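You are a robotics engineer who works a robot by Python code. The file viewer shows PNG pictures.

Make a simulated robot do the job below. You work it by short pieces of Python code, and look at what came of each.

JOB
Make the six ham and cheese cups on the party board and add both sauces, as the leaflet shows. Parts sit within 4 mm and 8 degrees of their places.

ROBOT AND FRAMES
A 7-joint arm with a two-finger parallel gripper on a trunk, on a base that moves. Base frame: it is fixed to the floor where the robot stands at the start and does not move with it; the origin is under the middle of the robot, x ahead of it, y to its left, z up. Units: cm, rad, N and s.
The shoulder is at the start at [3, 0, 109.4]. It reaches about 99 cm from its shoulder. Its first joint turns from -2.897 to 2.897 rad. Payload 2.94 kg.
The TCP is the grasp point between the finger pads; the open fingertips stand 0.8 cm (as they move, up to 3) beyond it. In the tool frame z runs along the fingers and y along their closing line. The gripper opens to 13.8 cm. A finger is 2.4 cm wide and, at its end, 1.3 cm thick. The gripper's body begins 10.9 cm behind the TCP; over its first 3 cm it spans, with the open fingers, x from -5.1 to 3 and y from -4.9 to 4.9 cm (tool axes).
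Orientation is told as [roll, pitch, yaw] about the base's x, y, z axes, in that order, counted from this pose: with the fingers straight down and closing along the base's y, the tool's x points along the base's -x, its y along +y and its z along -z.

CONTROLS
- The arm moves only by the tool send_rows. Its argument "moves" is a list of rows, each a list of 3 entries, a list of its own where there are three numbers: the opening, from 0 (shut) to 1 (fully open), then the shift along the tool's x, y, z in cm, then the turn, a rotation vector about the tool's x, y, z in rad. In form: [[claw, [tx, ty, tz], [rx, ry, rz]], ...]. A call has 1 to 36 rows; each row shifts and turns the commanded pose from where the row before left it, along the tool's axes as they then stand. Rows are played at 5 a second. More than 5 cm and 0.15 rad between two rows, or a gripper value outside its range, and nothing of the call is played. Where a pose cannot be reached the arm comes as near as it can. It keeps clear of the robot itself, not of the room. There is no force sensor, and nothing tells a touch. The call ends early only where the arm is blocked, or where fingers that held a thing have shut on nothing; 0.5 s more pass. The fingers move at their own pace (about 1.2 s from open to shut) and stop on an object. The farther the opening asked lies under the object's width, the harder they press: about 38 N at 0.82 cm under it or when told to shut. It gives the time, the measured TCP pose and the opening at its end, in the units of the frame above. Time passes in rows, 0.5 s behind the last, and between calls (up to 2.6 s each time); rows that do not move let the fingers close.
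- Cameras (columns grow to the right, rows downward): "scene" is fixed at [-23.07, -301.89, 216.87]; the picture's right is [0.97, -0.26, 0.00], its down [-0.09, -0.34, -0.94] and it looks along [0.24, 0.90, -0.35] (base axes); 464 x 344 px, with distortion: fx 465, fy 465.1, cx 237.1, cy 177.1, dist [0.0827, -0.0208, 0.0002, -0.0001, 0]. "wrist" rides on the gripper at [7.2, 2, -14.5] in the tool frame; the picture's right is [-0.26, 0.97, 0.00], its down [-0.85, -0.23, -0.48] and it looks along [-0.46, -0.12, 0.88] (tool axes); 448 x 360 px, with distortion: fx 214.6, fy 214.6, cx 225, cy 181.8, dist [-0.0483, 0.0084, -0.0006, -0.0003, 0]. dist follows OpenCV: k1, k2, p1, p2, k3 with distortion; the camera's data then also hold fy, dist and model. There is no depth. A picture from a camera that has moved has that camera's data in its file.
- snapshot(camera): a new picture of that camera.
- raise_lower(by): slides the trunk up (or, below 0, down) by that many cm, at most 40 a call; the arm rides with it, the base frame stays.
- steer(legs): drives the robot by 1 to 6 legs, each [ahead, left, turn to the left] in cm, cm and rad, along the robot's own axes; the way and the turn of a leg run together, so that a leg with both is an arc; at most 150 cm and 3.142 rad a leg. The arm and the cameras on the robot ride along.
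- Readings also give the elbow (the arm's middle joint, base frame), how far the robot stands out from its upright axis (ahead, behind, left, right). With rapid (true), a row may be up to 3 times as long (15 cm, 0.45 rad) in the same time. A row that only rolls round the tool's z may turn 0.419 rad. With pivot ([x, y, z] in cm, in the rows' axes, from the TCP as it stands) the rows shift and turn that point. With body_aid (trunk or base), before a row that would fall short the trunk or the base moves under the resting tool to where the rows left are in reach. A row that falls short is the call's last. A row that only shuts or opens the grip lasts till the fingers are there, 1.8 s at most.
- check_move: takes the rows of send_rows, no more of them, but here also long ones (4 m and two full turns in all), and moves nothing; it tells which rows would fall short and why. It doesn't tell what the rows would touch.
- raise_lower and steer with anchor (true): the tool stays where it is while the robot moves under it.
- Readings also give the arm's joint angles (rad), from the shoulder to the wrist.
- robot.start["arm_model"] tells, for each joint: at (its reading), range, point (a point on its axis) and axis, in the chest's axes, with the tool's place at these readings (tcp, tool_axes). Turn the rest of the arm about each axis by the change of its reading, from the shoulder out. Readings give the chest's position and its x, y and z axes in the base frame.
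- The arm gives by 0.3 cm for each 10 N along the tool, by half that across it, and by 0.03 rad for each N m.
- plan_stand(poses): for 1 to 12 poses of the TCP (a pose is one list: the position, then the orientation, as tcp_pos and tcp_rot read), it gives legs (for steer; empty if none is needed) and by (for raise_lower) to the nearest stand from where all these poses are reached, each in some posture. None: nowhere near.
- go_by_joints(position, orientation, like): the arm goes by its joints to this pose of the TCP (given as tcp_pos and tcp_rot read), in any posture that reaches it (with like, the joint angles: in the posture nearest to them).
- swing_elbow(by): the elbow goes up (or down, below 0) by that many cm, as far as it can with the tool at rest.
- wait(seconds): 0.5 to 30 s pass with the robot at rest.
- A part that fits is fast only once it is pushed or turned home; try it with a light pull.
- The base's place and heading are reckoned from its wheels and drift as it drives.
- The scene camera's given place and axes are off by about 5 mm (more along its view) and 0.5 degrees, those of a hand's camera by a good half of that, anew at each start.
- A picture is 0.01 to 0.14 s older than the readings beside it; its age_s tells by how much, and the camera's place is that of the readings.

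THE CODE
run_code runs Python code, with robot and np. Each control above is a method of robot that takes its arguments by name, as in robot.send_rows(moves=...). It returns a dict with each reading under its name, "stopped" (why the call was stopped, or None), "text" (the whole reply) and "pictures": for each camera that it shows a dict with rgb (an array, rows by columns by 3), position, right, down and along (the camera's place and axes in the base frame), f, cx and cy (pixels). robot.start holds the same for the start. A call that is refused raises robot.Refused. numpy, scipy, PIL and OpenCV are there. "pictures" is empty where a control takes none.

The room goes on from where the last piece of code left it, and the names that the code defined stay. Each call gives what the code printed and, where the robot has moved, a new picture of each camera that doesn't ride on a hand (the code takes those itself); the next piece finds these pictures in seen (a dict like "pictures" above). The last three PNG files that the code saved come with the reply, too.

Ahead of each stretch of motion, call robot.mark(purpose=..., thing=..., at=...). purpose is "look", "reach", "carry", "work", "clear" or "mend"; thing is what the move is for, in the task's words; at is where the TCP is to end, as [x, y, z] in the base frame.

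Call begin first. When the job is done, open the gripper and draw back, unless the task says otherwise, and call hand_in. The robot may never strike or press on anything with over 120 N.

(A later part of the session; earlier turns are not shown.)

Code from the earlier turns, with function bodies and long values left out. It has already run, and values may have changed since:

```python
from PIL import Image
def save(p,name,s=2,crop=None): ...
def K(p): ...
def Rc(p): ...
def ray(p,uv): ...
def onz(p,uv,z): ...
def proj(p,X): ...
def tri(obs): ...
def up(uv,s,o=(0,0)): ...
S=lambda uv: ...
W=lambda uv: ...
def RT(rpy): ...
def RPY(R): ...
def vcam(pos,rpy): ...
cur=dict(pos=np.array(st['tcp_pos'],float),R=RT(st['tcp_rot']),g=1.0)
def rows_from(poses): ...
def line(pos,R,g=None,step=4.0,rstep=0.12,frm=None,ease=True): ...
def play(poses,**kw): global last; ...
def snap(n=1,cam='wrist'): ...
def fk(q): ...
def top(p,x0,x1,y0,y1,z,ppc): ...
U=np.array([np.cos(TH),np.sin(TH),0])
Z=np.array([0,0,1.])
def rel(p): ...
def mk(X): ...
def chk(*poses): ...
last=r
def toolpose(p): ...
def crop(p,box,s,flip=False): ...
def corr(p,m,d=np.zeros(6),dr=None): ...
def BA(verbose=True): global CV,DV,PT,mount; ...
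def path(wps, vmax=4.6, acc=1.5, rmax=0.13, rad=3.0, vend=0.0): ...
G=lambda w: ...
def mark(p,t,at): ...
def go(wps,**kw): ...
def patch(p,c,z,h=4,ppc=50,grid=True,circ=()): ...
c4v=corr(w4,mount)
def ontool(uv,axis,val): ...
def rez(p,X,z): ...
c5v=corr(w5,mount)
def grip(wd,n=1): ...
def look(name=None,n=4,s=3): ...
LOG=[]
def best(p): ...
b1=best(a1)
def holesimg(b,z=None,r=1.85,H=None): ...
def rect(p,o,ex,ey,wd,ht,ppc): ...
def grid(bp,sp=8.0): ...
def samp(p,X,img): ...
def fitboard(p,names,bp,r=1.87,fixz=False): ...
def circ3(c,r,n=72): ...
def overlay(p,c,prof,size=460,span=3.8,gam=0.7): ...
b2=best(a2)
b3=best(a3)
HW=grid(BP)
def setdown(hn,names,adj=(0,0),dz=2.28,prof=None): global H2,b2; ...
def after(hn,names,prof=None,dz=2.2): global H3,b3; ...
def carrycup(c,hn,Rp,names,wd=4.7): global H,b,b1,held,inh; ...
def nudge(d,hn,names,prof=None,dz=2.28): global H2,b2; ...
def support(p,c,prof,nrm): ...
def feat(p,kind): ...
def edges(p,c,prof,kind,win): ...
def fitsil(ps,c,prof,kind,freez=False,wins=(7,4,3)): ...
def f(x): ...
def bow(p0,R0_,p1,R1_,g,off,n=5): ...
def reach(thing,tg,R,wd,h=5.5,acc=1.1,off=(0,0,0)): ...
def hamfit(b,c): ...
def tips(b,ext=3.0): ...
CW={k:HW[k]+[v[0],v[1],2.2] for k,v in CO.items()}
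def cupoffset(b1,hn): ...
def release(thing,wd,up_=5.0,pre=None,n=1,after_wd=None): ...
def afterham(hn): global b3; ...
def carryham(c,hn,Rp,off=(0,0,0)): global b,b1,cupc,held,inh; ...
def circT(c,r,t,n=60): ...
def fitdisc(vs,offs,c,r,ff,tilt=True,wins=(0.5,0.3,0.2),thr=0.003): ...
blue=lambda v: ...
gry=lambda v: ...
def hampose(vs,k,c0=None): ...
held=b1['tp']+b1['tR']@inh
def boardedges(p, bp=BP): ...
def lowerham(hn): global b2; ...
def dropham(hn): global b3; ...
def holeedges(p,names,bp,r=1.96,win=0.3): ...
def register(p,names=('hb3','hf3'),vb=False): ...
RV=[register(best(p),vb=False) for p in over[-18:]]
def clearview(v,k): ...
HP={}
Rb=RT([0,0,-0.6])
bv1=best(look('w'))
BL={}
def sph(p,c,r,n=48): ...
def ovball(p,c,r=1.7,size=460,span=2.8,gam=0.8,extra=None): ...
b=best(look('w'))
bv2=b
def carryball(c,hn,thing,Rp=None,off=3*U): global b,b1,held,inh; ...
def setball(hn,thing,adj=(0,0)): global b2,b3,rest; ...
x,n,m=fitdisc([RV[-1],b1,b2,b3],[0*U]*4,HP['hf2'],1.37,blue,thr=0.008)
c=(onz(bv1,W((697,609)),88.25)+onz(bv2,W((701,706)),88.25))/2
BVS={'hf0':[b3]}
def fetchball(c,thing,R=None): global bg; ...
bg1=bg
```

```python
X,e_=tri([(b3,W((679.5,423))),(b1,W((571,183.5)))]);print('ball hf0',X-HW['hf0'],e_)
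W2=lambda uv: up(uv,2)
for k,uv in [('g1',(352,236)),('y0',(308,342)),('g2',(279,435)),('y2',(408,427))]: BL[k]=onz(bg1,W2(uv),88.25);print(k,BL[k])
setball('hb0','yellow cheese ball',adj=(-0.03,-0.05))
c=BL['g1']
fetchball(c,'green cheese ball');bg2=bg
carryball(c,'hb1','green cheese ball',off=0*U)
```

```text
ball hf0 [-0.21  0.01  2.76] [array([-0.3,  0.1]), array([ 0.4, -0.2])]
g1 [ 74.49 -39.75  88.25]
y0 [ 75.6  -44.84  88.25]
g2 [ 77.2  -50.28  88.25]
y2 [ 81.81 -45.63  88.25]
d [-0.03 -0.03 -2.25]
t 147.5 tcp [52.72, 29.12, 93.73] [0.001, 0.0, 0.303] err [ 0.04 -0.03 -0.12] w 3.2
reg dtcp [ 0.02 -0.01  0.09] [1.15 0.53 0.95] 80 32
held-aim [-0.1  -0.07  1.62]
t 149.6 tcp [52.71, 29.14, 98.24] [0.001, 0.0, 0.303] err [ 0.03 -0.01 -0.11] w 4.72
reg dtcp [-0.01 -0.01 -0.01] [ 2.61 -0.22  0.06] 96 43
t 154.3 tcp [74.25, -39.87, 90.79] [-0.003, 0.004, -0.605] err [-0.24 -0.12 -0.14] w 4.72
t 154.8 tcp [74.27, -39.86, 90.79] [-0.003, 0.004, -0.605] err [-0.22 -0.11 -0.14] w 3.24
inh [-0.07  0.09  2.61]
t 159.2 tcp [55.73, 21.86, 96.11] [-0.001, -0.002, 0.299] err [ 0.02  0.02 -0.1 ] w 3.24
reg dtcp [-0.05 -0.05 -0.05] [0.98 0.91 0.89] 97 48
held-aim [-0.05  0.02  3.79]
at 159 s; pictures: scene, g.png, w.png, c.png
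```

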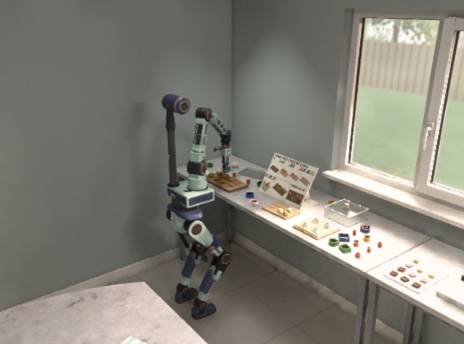

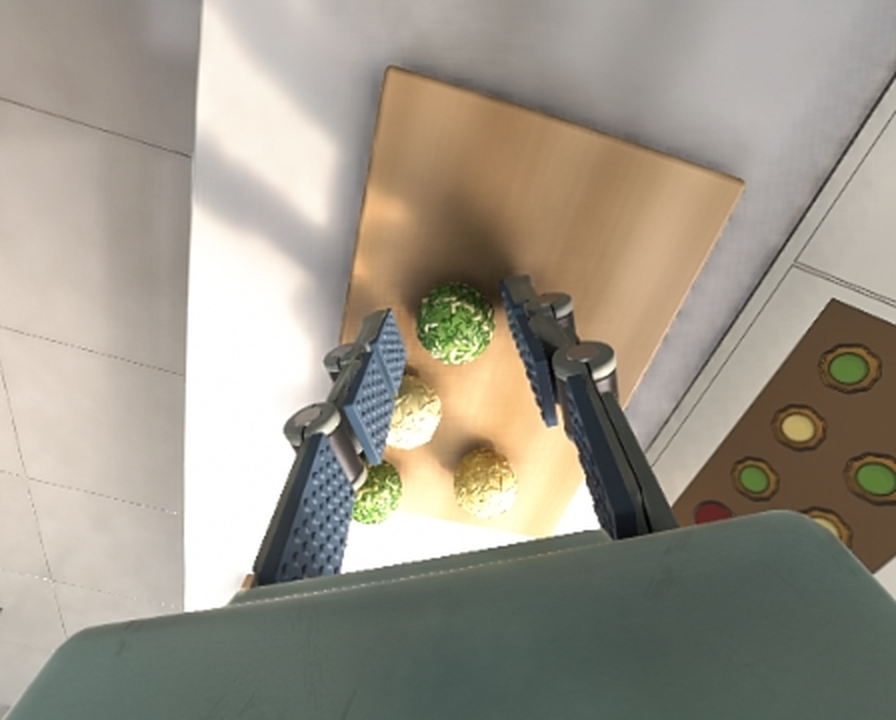

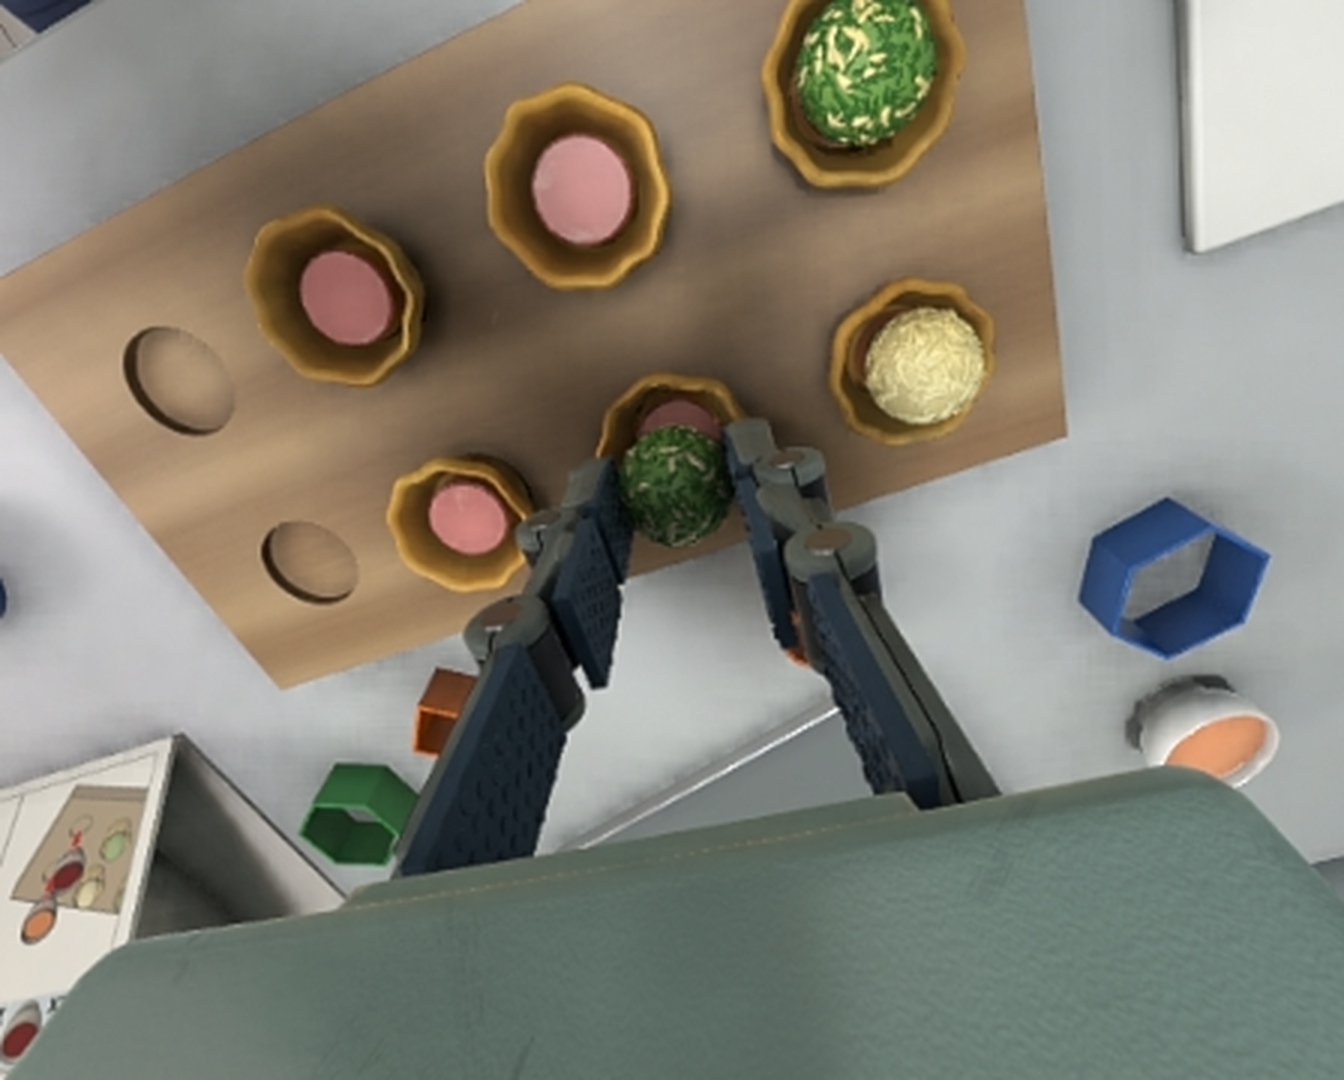

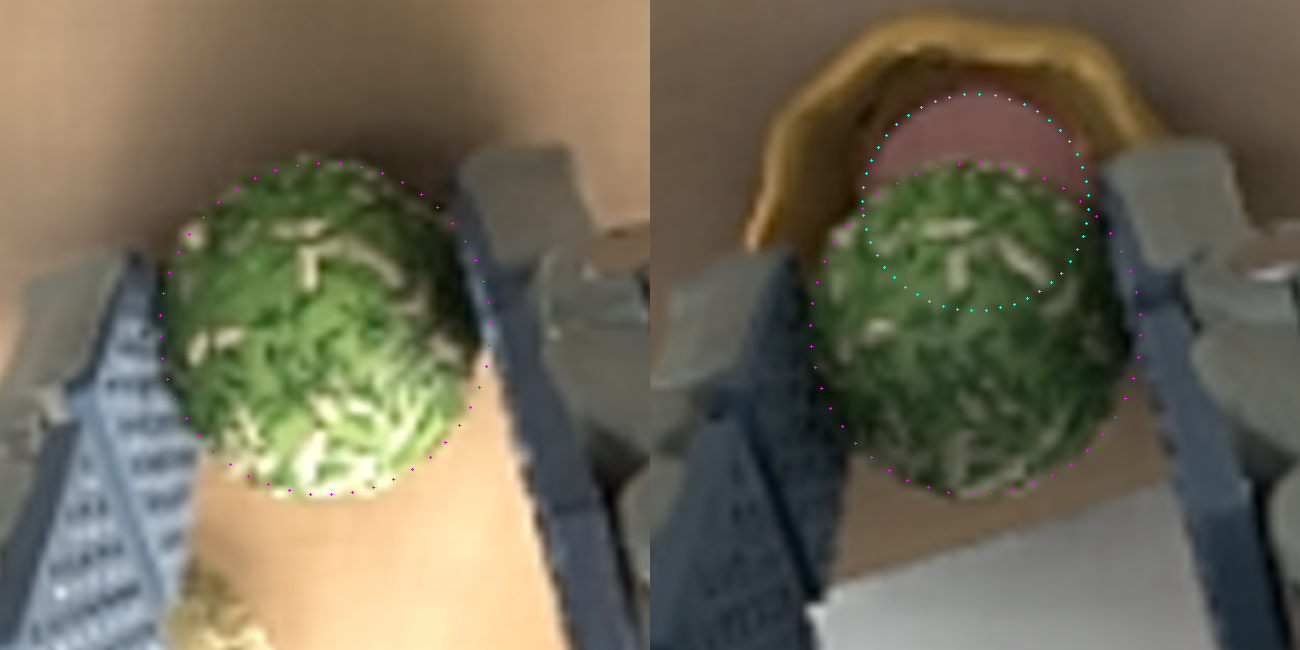

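```python
BVS['hf0'].append(b3);BVS['hb0']=[b3,b1]
inh[0]+=0.03;held=b1['tp']+b1['tR']@inh
setball('hb1','green cheese ball',adj=(0.03,0))
BVS['hb1']=[b3]
c=BL['y0']
fetchball(c,'yellow cheese ball');bg3=bg
carryball(c,'hf1','yellow cheese ball',off=4*U)
def ballsheet(lst,name='d.png',size=400):
    ims=[ovball(v,HW[k]+[0,0,2.8],size=size,span=3.0,extra=circ3(HW[k]+[0,0,2.3],2.55,48)) for k,v in lst]
    while len(ims)%3: ims.append(ims[0]*0)
    Image.fromarray(np.vstack([np.hstack(ims[i:i+3]) for i in range(0,len(ims),3)])).save(name)
ballsheet([(k,v) for k in BVS for v in BVS[k]]+[('hf0',b1)],'e.png')
```

```text
d [ 0.12  0.03 -2.36]
t 160.4 tcp [55.76, 21.89, 93.83] [0.001, -0.003, 0.299] err [-0.07  0.02 -0.02] w 3.24
reg dtcp [-0.02 -0.02  0.05] [ 0.45  2.25 -0.54] 85 47
held-aim [-0.    0.05  1.51]
t 162.2 tcp [55.73, 22.0, 98.19] [-0.002, -0.003, 0.299] err [-0.1   0.13 -0.16] w 4.65
reg dtcp [-0.04  0.06 -0.07] [ 1.44  0.06 -0.39] 102 52
t 166.8 tcp [75.47, -44.93, 90.8] [-0.002, 0.0, -0.599] err [-0.13 -0.09 -0.13] w 4.65
t 167.3 tcp [75.47, -44.92, 90.8] [-0.002, 0.0, -0.599] err [-0.13 -0.08 -0.13] w 3.17
inh [-0.06  0.04  2.55]
t 172.7 tcp [48.16, 18.84, 96.01] [-0.002, 0.006, 0.298] err [-0.13  0.06 -0.14] w 3.17
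reg dtcp [-0.09  0.01 -0.06] [ 0.19 -0.25 -1.76] 77 50
held-aim [-0.2   0.07  3.68]
at 173 s; pictures: scene, w.png, c.png, e.png
```

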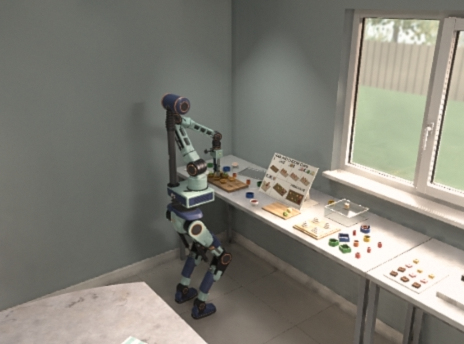

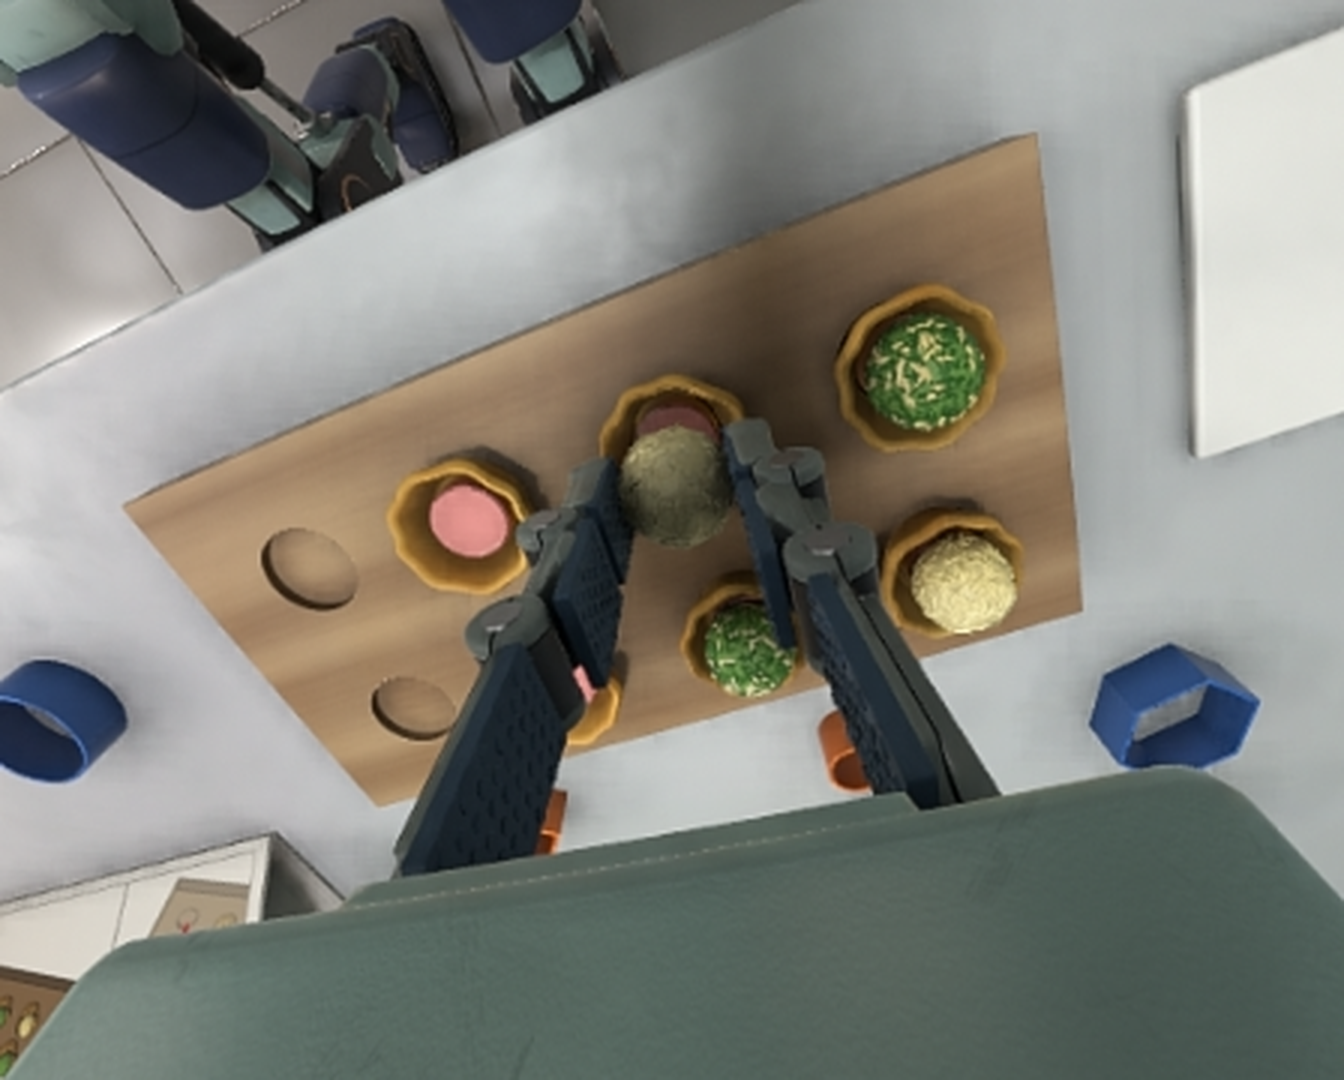

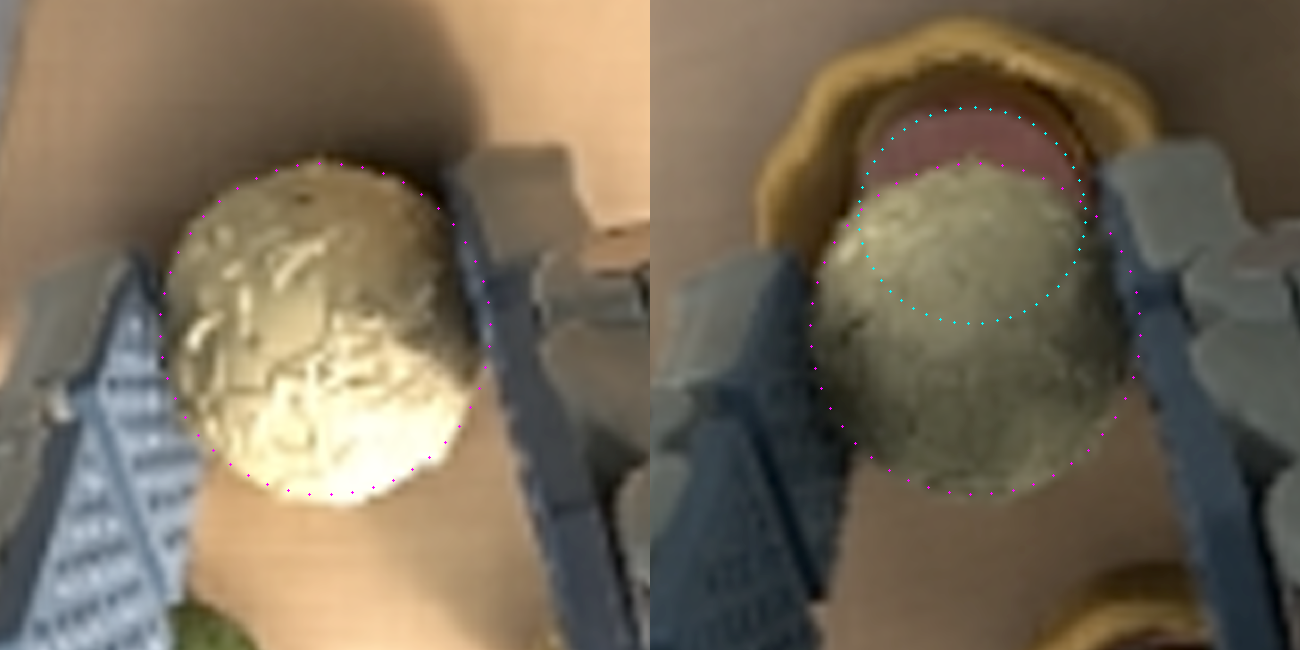

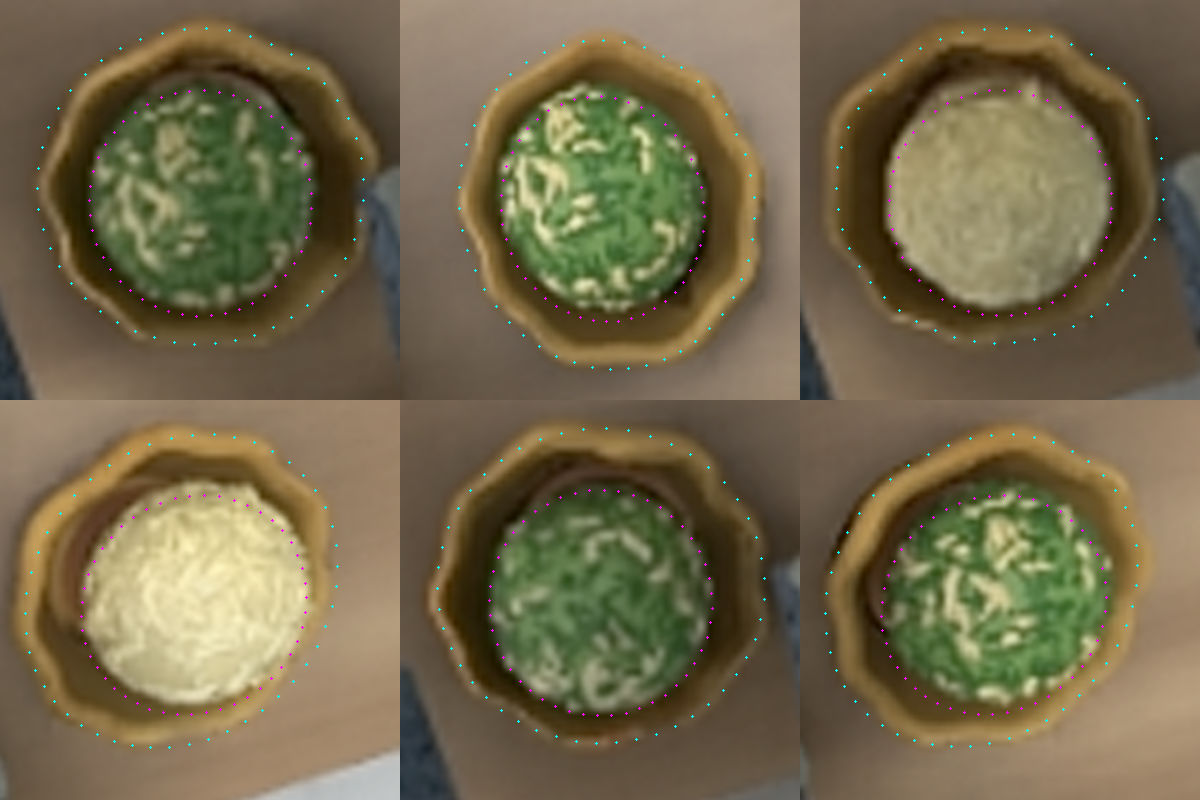

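```python
print(last['joint angles'],last['elbow'])
BVS['hf0'].append(b1);BVS['hb0'].append(b1)
inh[0]-=0.04;held=b1['tp']+b1['tR']@inh
setball('hf1','yellow cheese ball',adj=(0.04,0))
BVS['hf1']=[b3]
print(last['joint angles'],last['elbow'])
Image.fromarray(np.hstack([ovball(bg3,BL[k]) for k in ['y2','g2']]+[ovball(bg2,BL['y2'])])).save('c.png')
```

```text
[-1.874, 0.674, -1.662, 2.293, 0.78, 1.08, -0.159] [17.0, 12.38, 137.57]
d [ 0.14 -0.02 -2.3 ]
t 173.9 tcp [48.25, 18.65, 93.74] [-0.002, 0.006, 0.298] err [-0.18 -0.11 -0.11] w 3.17
reg dtcp [-0.02  0.02  0.14] [-0.09  0.56 -2.17] 77 37
held-aim [ 0.04 -0.02  1.62]
t 175.8 tcp [48.46, 18.8, 98.25] [0.0, 0.004, 0.298] err [ 0.03  0.04 -0.1 ] w 4.73
reg dtcp [-0.05  0.04 -0.01] [ 1.21  0.04 -1.47] 79 38
[-1.908, 0.672, -1.733, 2.262, 0.744, 1.138, -0.145] [16.3, 11.74, 137.98]
at 176 s; pictures: scene, w.png, d.png, c.png
```

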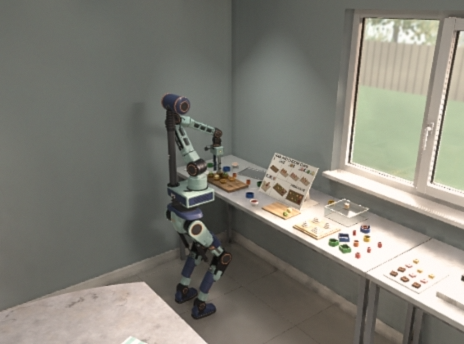

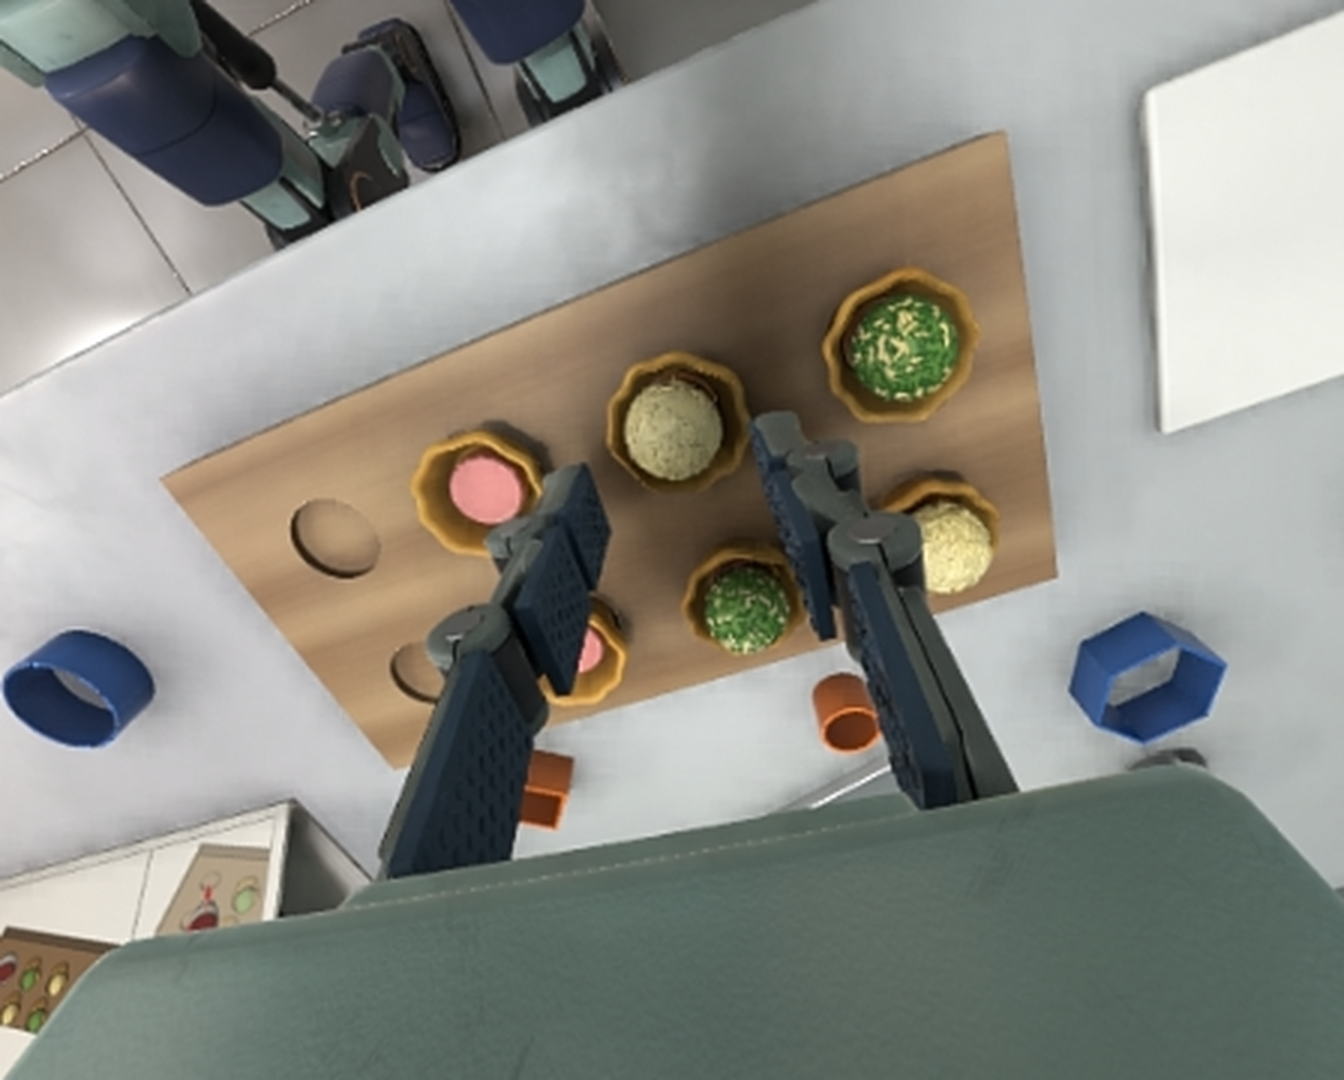

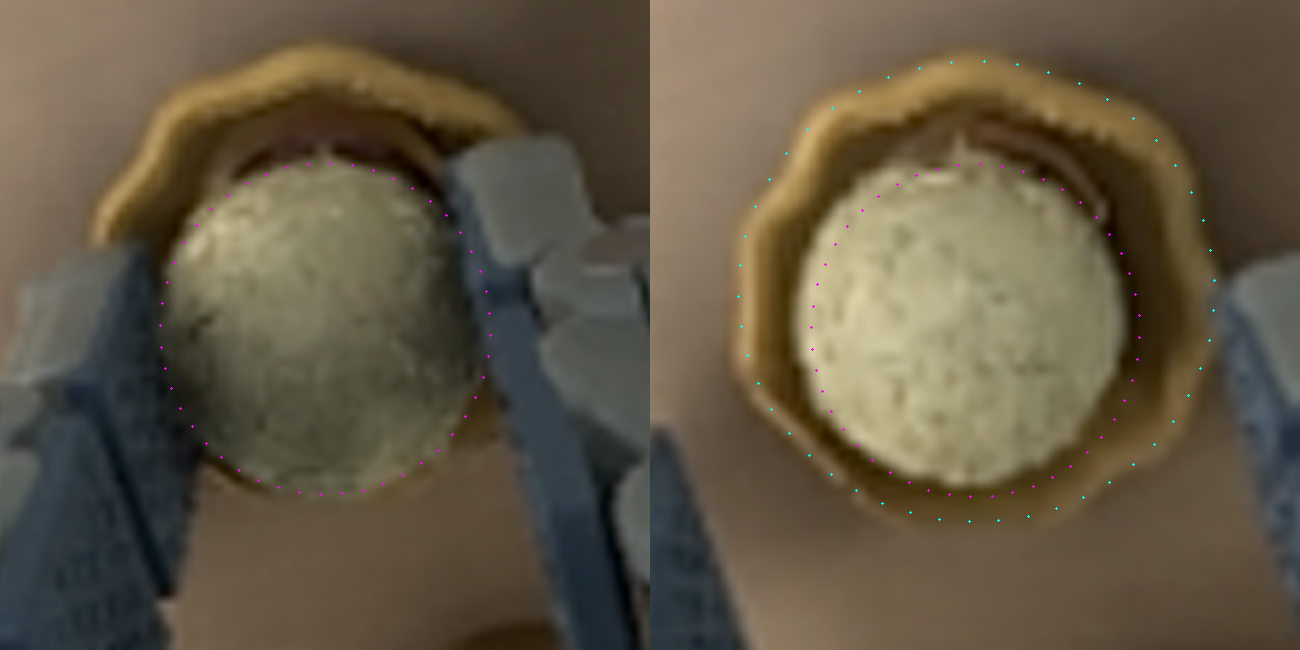

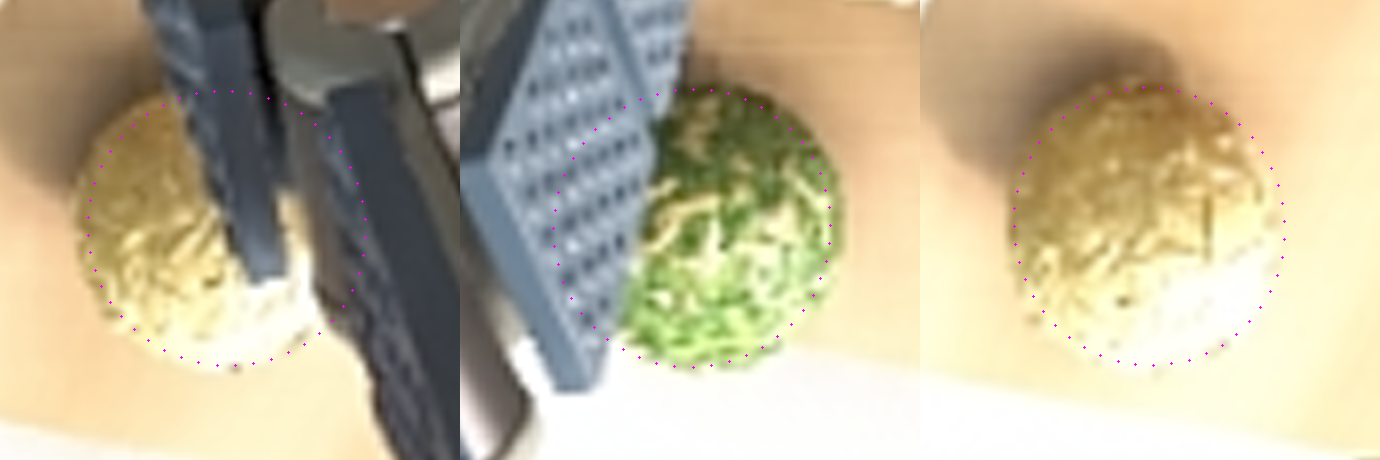

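```python
c=np.array([81.64,-45.65,88.25])
fetchball(c+[0.1,0.05,0],'yellow cheese ball');bg4=bg;print(last['joint angles'],last['elbow'])
carryball(c,'hb2','yellow cheese ball',off=0*U);print(last['joint angles'],last['elbow'])
```

```text
t 180.4 tcp [81.75, -45.59, 90.87] [-0.005, 0.003, -0.602] err [ 0.01  0.01 -0.06] w 4.73
[0.63, 1.159, -0.981, 0.937, 0.878, 1.396, -0.387] [60.33, -17.58, 121.72]
t 181.2 tcp [81.75, -45.59, 90.9] [-0.005, 0.003, -0.602] err [ 0.01  0.01 -0.03] w 3.19
inh [ 0.09 -0.1   2.63]
t 185.6 tcp [58.89, 14.42, 96.15] [-0.004, 0.005, 0.294] err [-0.13  0.01 -0.08] w 3.19
reg dtcp [ 0.05 -0.01 -0.03] [ 0.47  0.47 -1.65] 87 54
held-aim [-0.04  0.03  3.79]
[-1.363, 0.527, -1.381, 2.142, 0.625, 0.997, -0.269] [28.23, 11.81, 139.92]
at 186 s; pictures: scene, g.png, w.png, c.png
```

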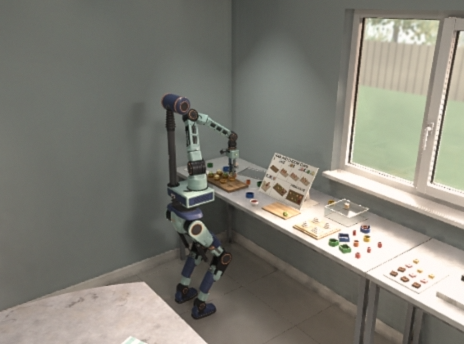

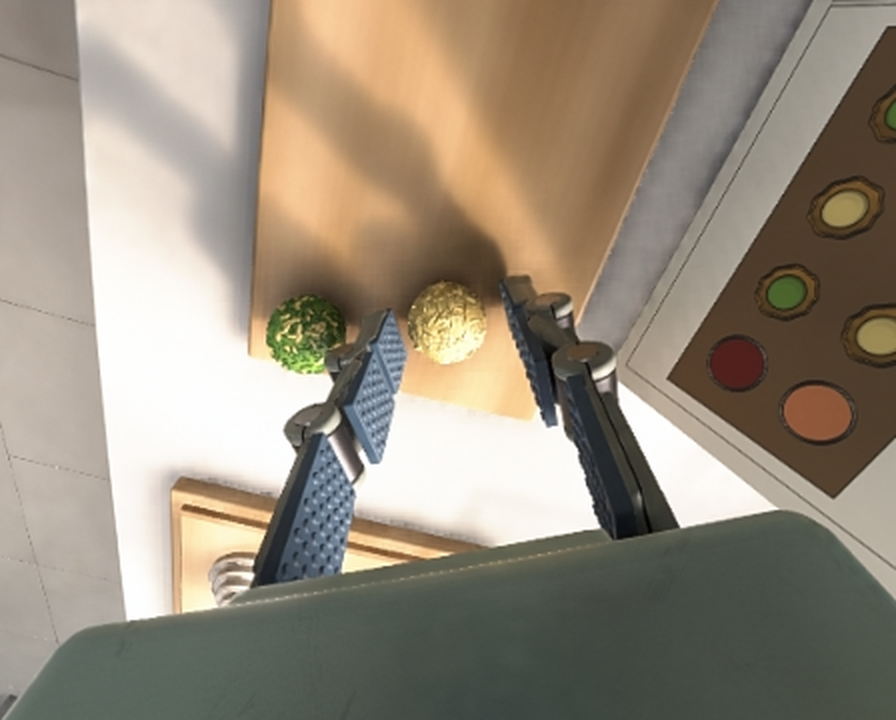

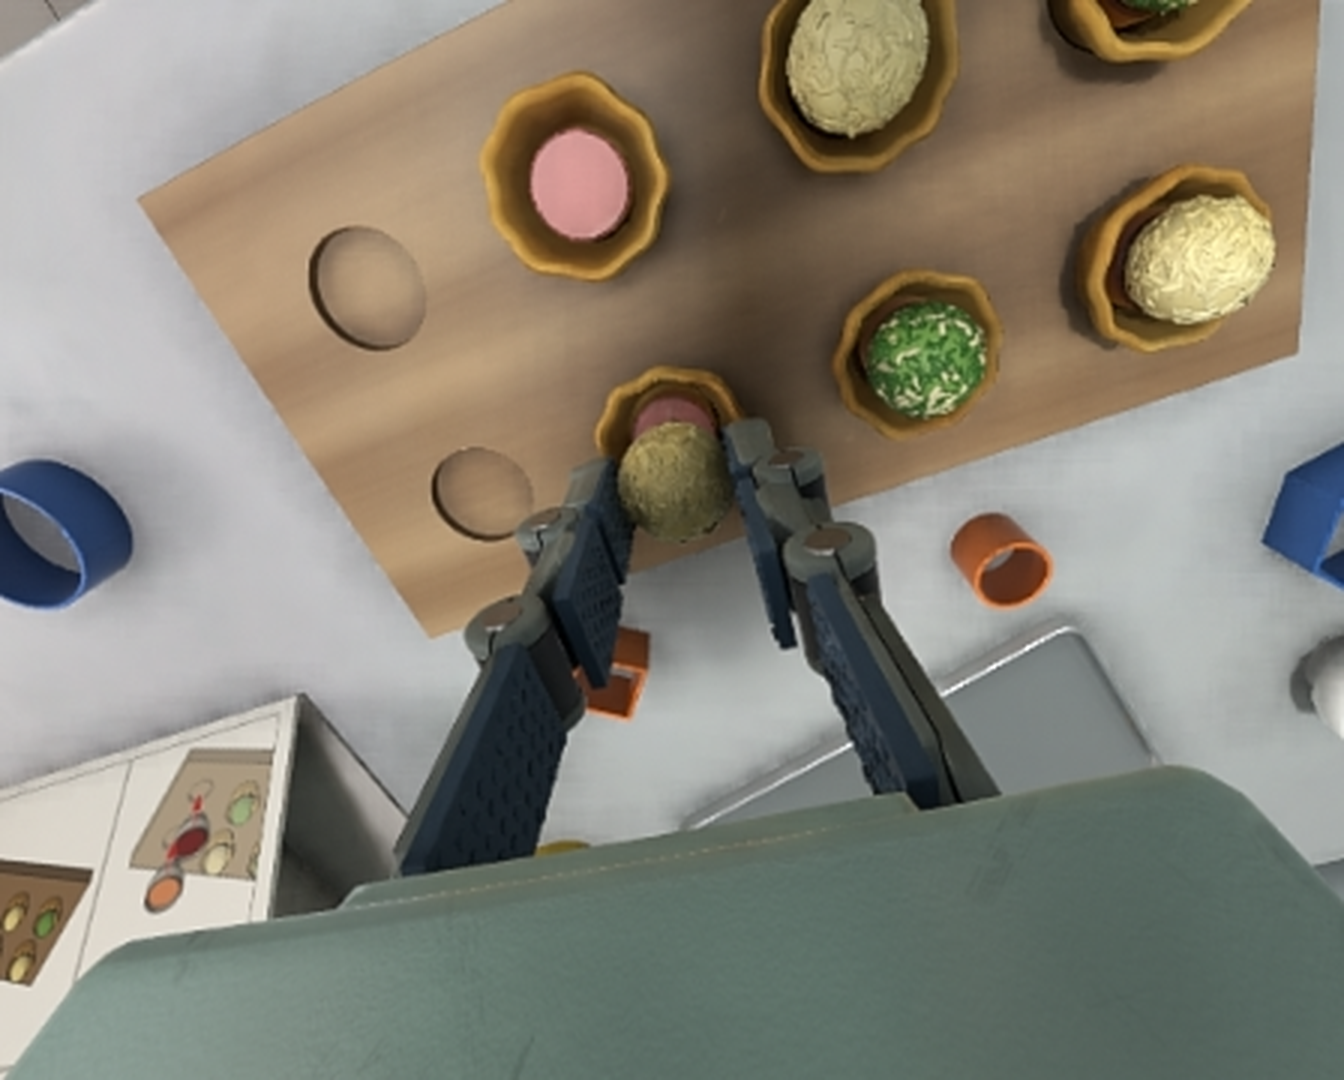

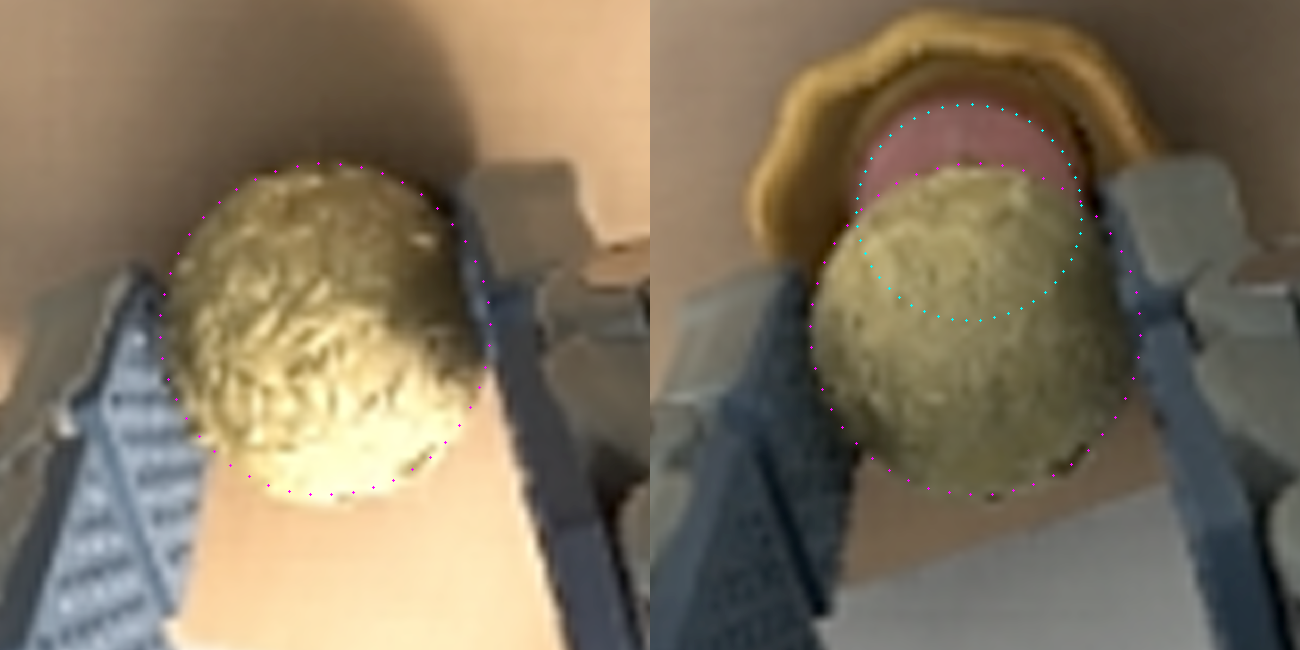

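```python
BVS['hb1'].append(b1);BVS['hb0'].append(b1)
inh[0]-=0.04;held=b1['tp']+b1['tR']@inh
setball('hb2','yellow cheese ball',adj=(0.0,0))
BVS['hb2']=[b3];BVS['hf1'].append(b3)
c=onz(bg4,W2((307,334)),88.25);print(c)
assert np.linalg.norm(c-BL['g2'])<0.5
fetchball(c+[0.05,0.05,-0.08],'green cheese ball');bg5=bg;print(last['joint angles'],last['elbow'])
carryball(c,'hf2','green cheese ball',off=4*U);print(last['joint angles'],last['elbow'])
```

```text
d [-0.06 -0.   -2.38]
t 186.9 tcp [58.86, 14.27, 93.8] [-0.002, 0.005, 0.292] err [-0.1  -0.13 -0.05] w 3.19
reg dtcp [0.01 0.03 0.04] [ 1.61  0.88 -1.02] 71 50
held-aim [-0.12 -0.03  1.52]
t 188.7 tcp [58.85, 14.38, 98.25] [0.001, 0.001, 0.296] err [-0.11 -0.02 -0.1 ] w 4.69
reg dtcp [ 0.07 -0.07 -0.03] [ 1.15  0.18 -1.72] 89 56
[ 77.28 -50.17  88.25]
t 193.3 tcp [77.1, -50.42, 90.66] [-0.002, 0.002, -0.603] err [-0.23 -0.3  -0.19] w 4.69
[0.703, 1.154, -1.009, 0.995, 0.904, 1.384, -0.517] [59.73, -20.49, 122.42]
t 193.8 tcp [77.12, -50.4, 90.64] [-0.002, 0.002, -0.603] err [-0.21 -0.28 -0.21] w 3.17
inh [-0.06  0.1   2.42]
t 198.5 tcp [51.39, 11.46, 96.05] [0.001, 0.003, 0.292] err [-0.02  0.1   0.03] w 3.17
reg dtcp [-0.03 -0.02 -0.03] [-0.3  -0.9  -1.45] 82 26
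held-aim [-0.07  0.08  3.85]
[-1.766, 0.611, -1.761, 2.386, 0.719, 1.025, -0.368] [20.02, 11.73, 139.64]
at 198 s; pictures: scene, g.png, w.png, c.png
```

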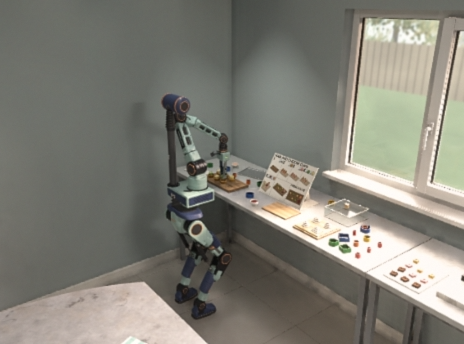

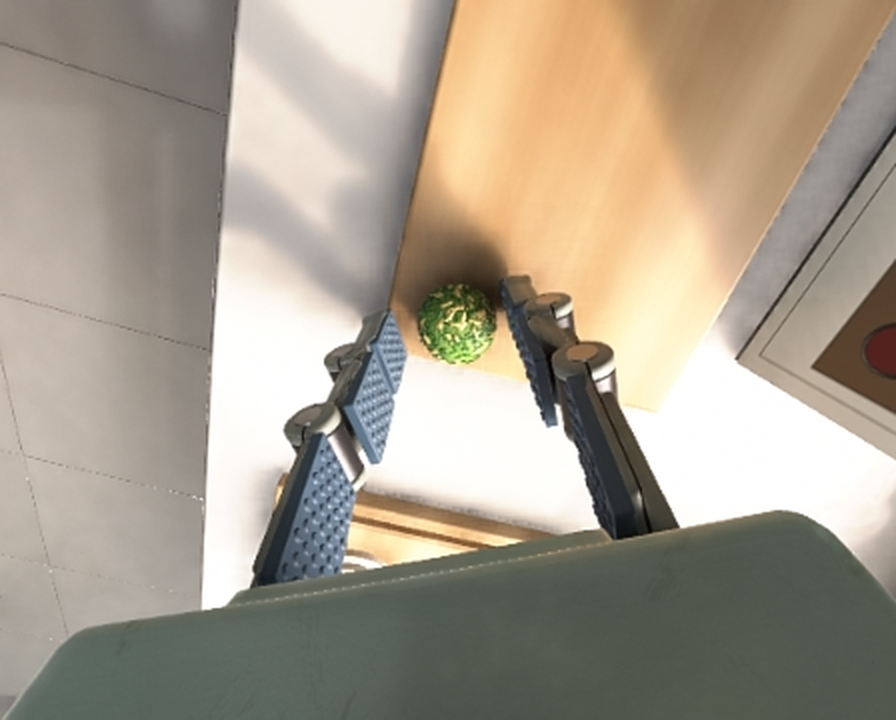

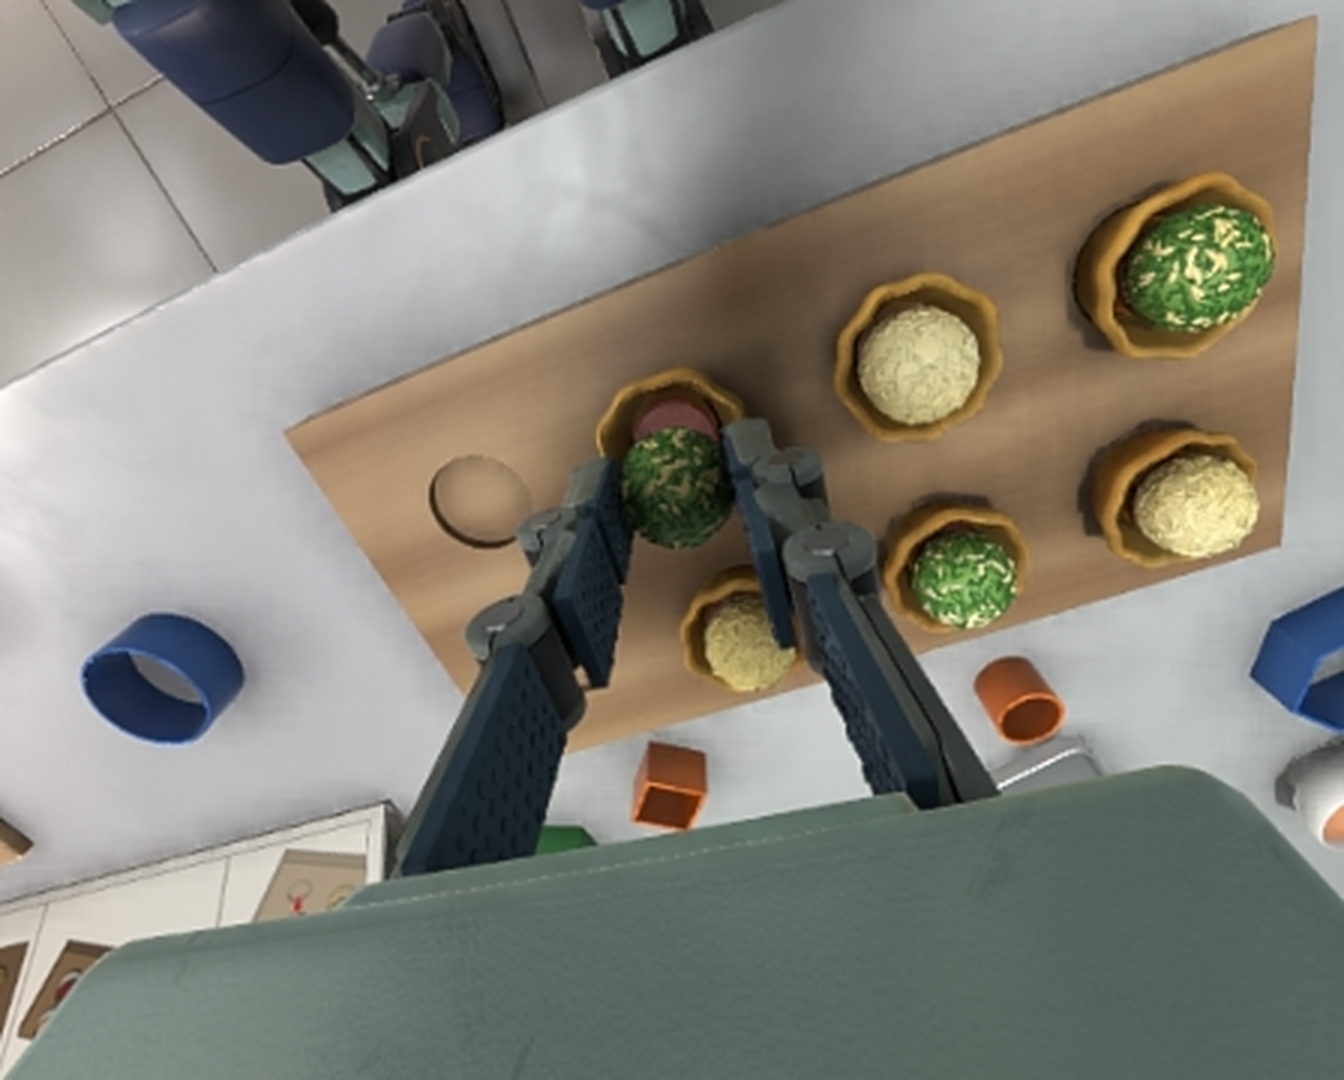

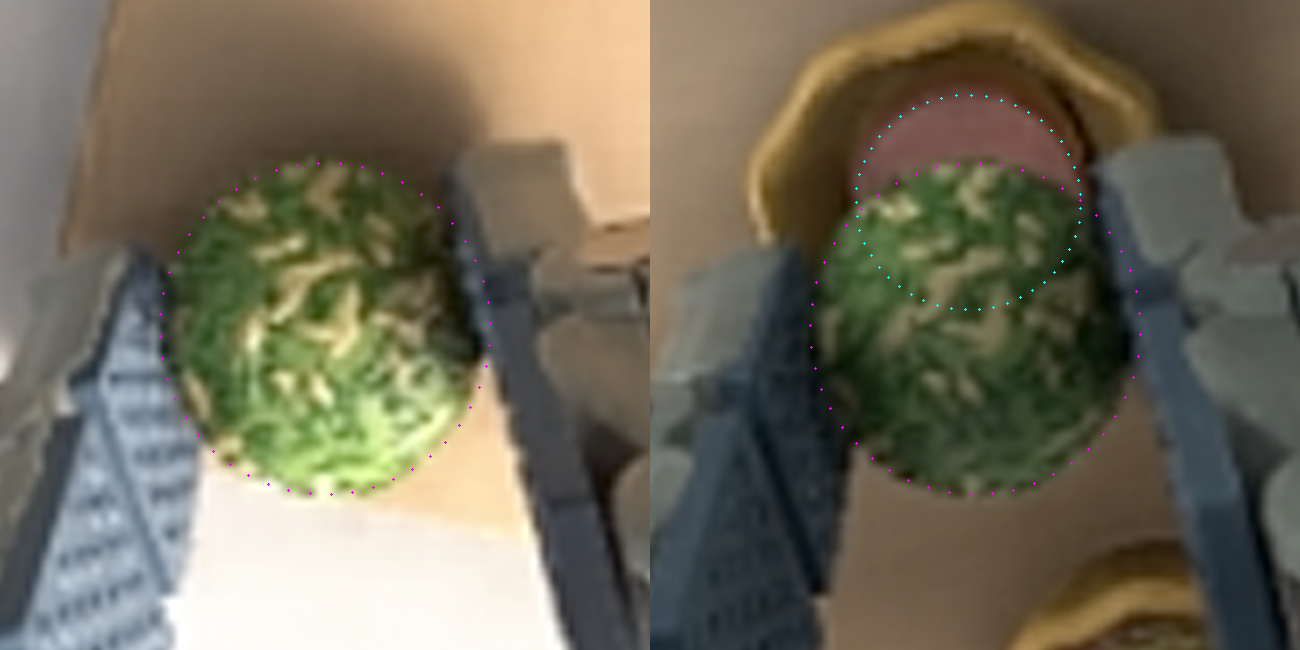

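```python
for k in ['hb0','hb1','hf0','hf1']: BVS[k].append(b1)
setball('hf2','green cheese ball',adj=(0.03,0))
BVS['hf2']=[b3]
pv1=best(LOG[6]);pv2=BVS['hb0'][1];print(pv1['tp'],pv2['tp'])
X,e_=tri([(CV['w3'],W((1044,662))),(pv1,W((1168,725))),(pv2,W((1218,747)))]);print(X,e_)
pk=X
POT=[(0,2.95),(-0.3,2.45),(-3.2,1.75)]
rd=onz(CV['w0'],W((522,622)),X[2]);print(rd)
ims=[overlay(v,pk,POT,460,4.2,1.0) for v in (CV['w3'],c4v,c5v,pv1,pv2,best(LOG[7]))]+[overlay(v,rd,POT,460,4.2,1.0) for v in (CV['w0'],bv1,bv2)]
Image.fromarray(np.vstack([np.hstack(ims[i:i+3]) for i in (0,3,6)])).save('c.png')
```

```text
d [ 0.09 -0.   -2.17]
t 199.5 tcp [51.42, 11.36, 93.82] [0.001, 0.003, 0.292] err [-0.08 -0.   -0.03] w 3.17
reg dtcp [-0.09 -0.03  0.06] [ 0.62  1.12 -1.69] 55 32
held-aim [-0.11  0.02  1.73]
t 201.4 tcp [51.46, 11.36, 98.16] [0.002, 0.002, 0.298] err [-0.04 -0.   -0.19] w 4.69
reg dtcp [-0.05  0.    0.04] [ 1.35 -0.89 -1.14] 79 31
[55.69 21.75 94.7 ] [55.66 21.85 96.14]
[70.02 48.05 89.3 ] [array([ 0.2, -0. ]), array([0.4, 0. ]), array([-0.7,  0. ])]
[ 62.62 -27.4   89.3 ]
at 201 s; pictures: scene, w.png, d.png, c.png
```

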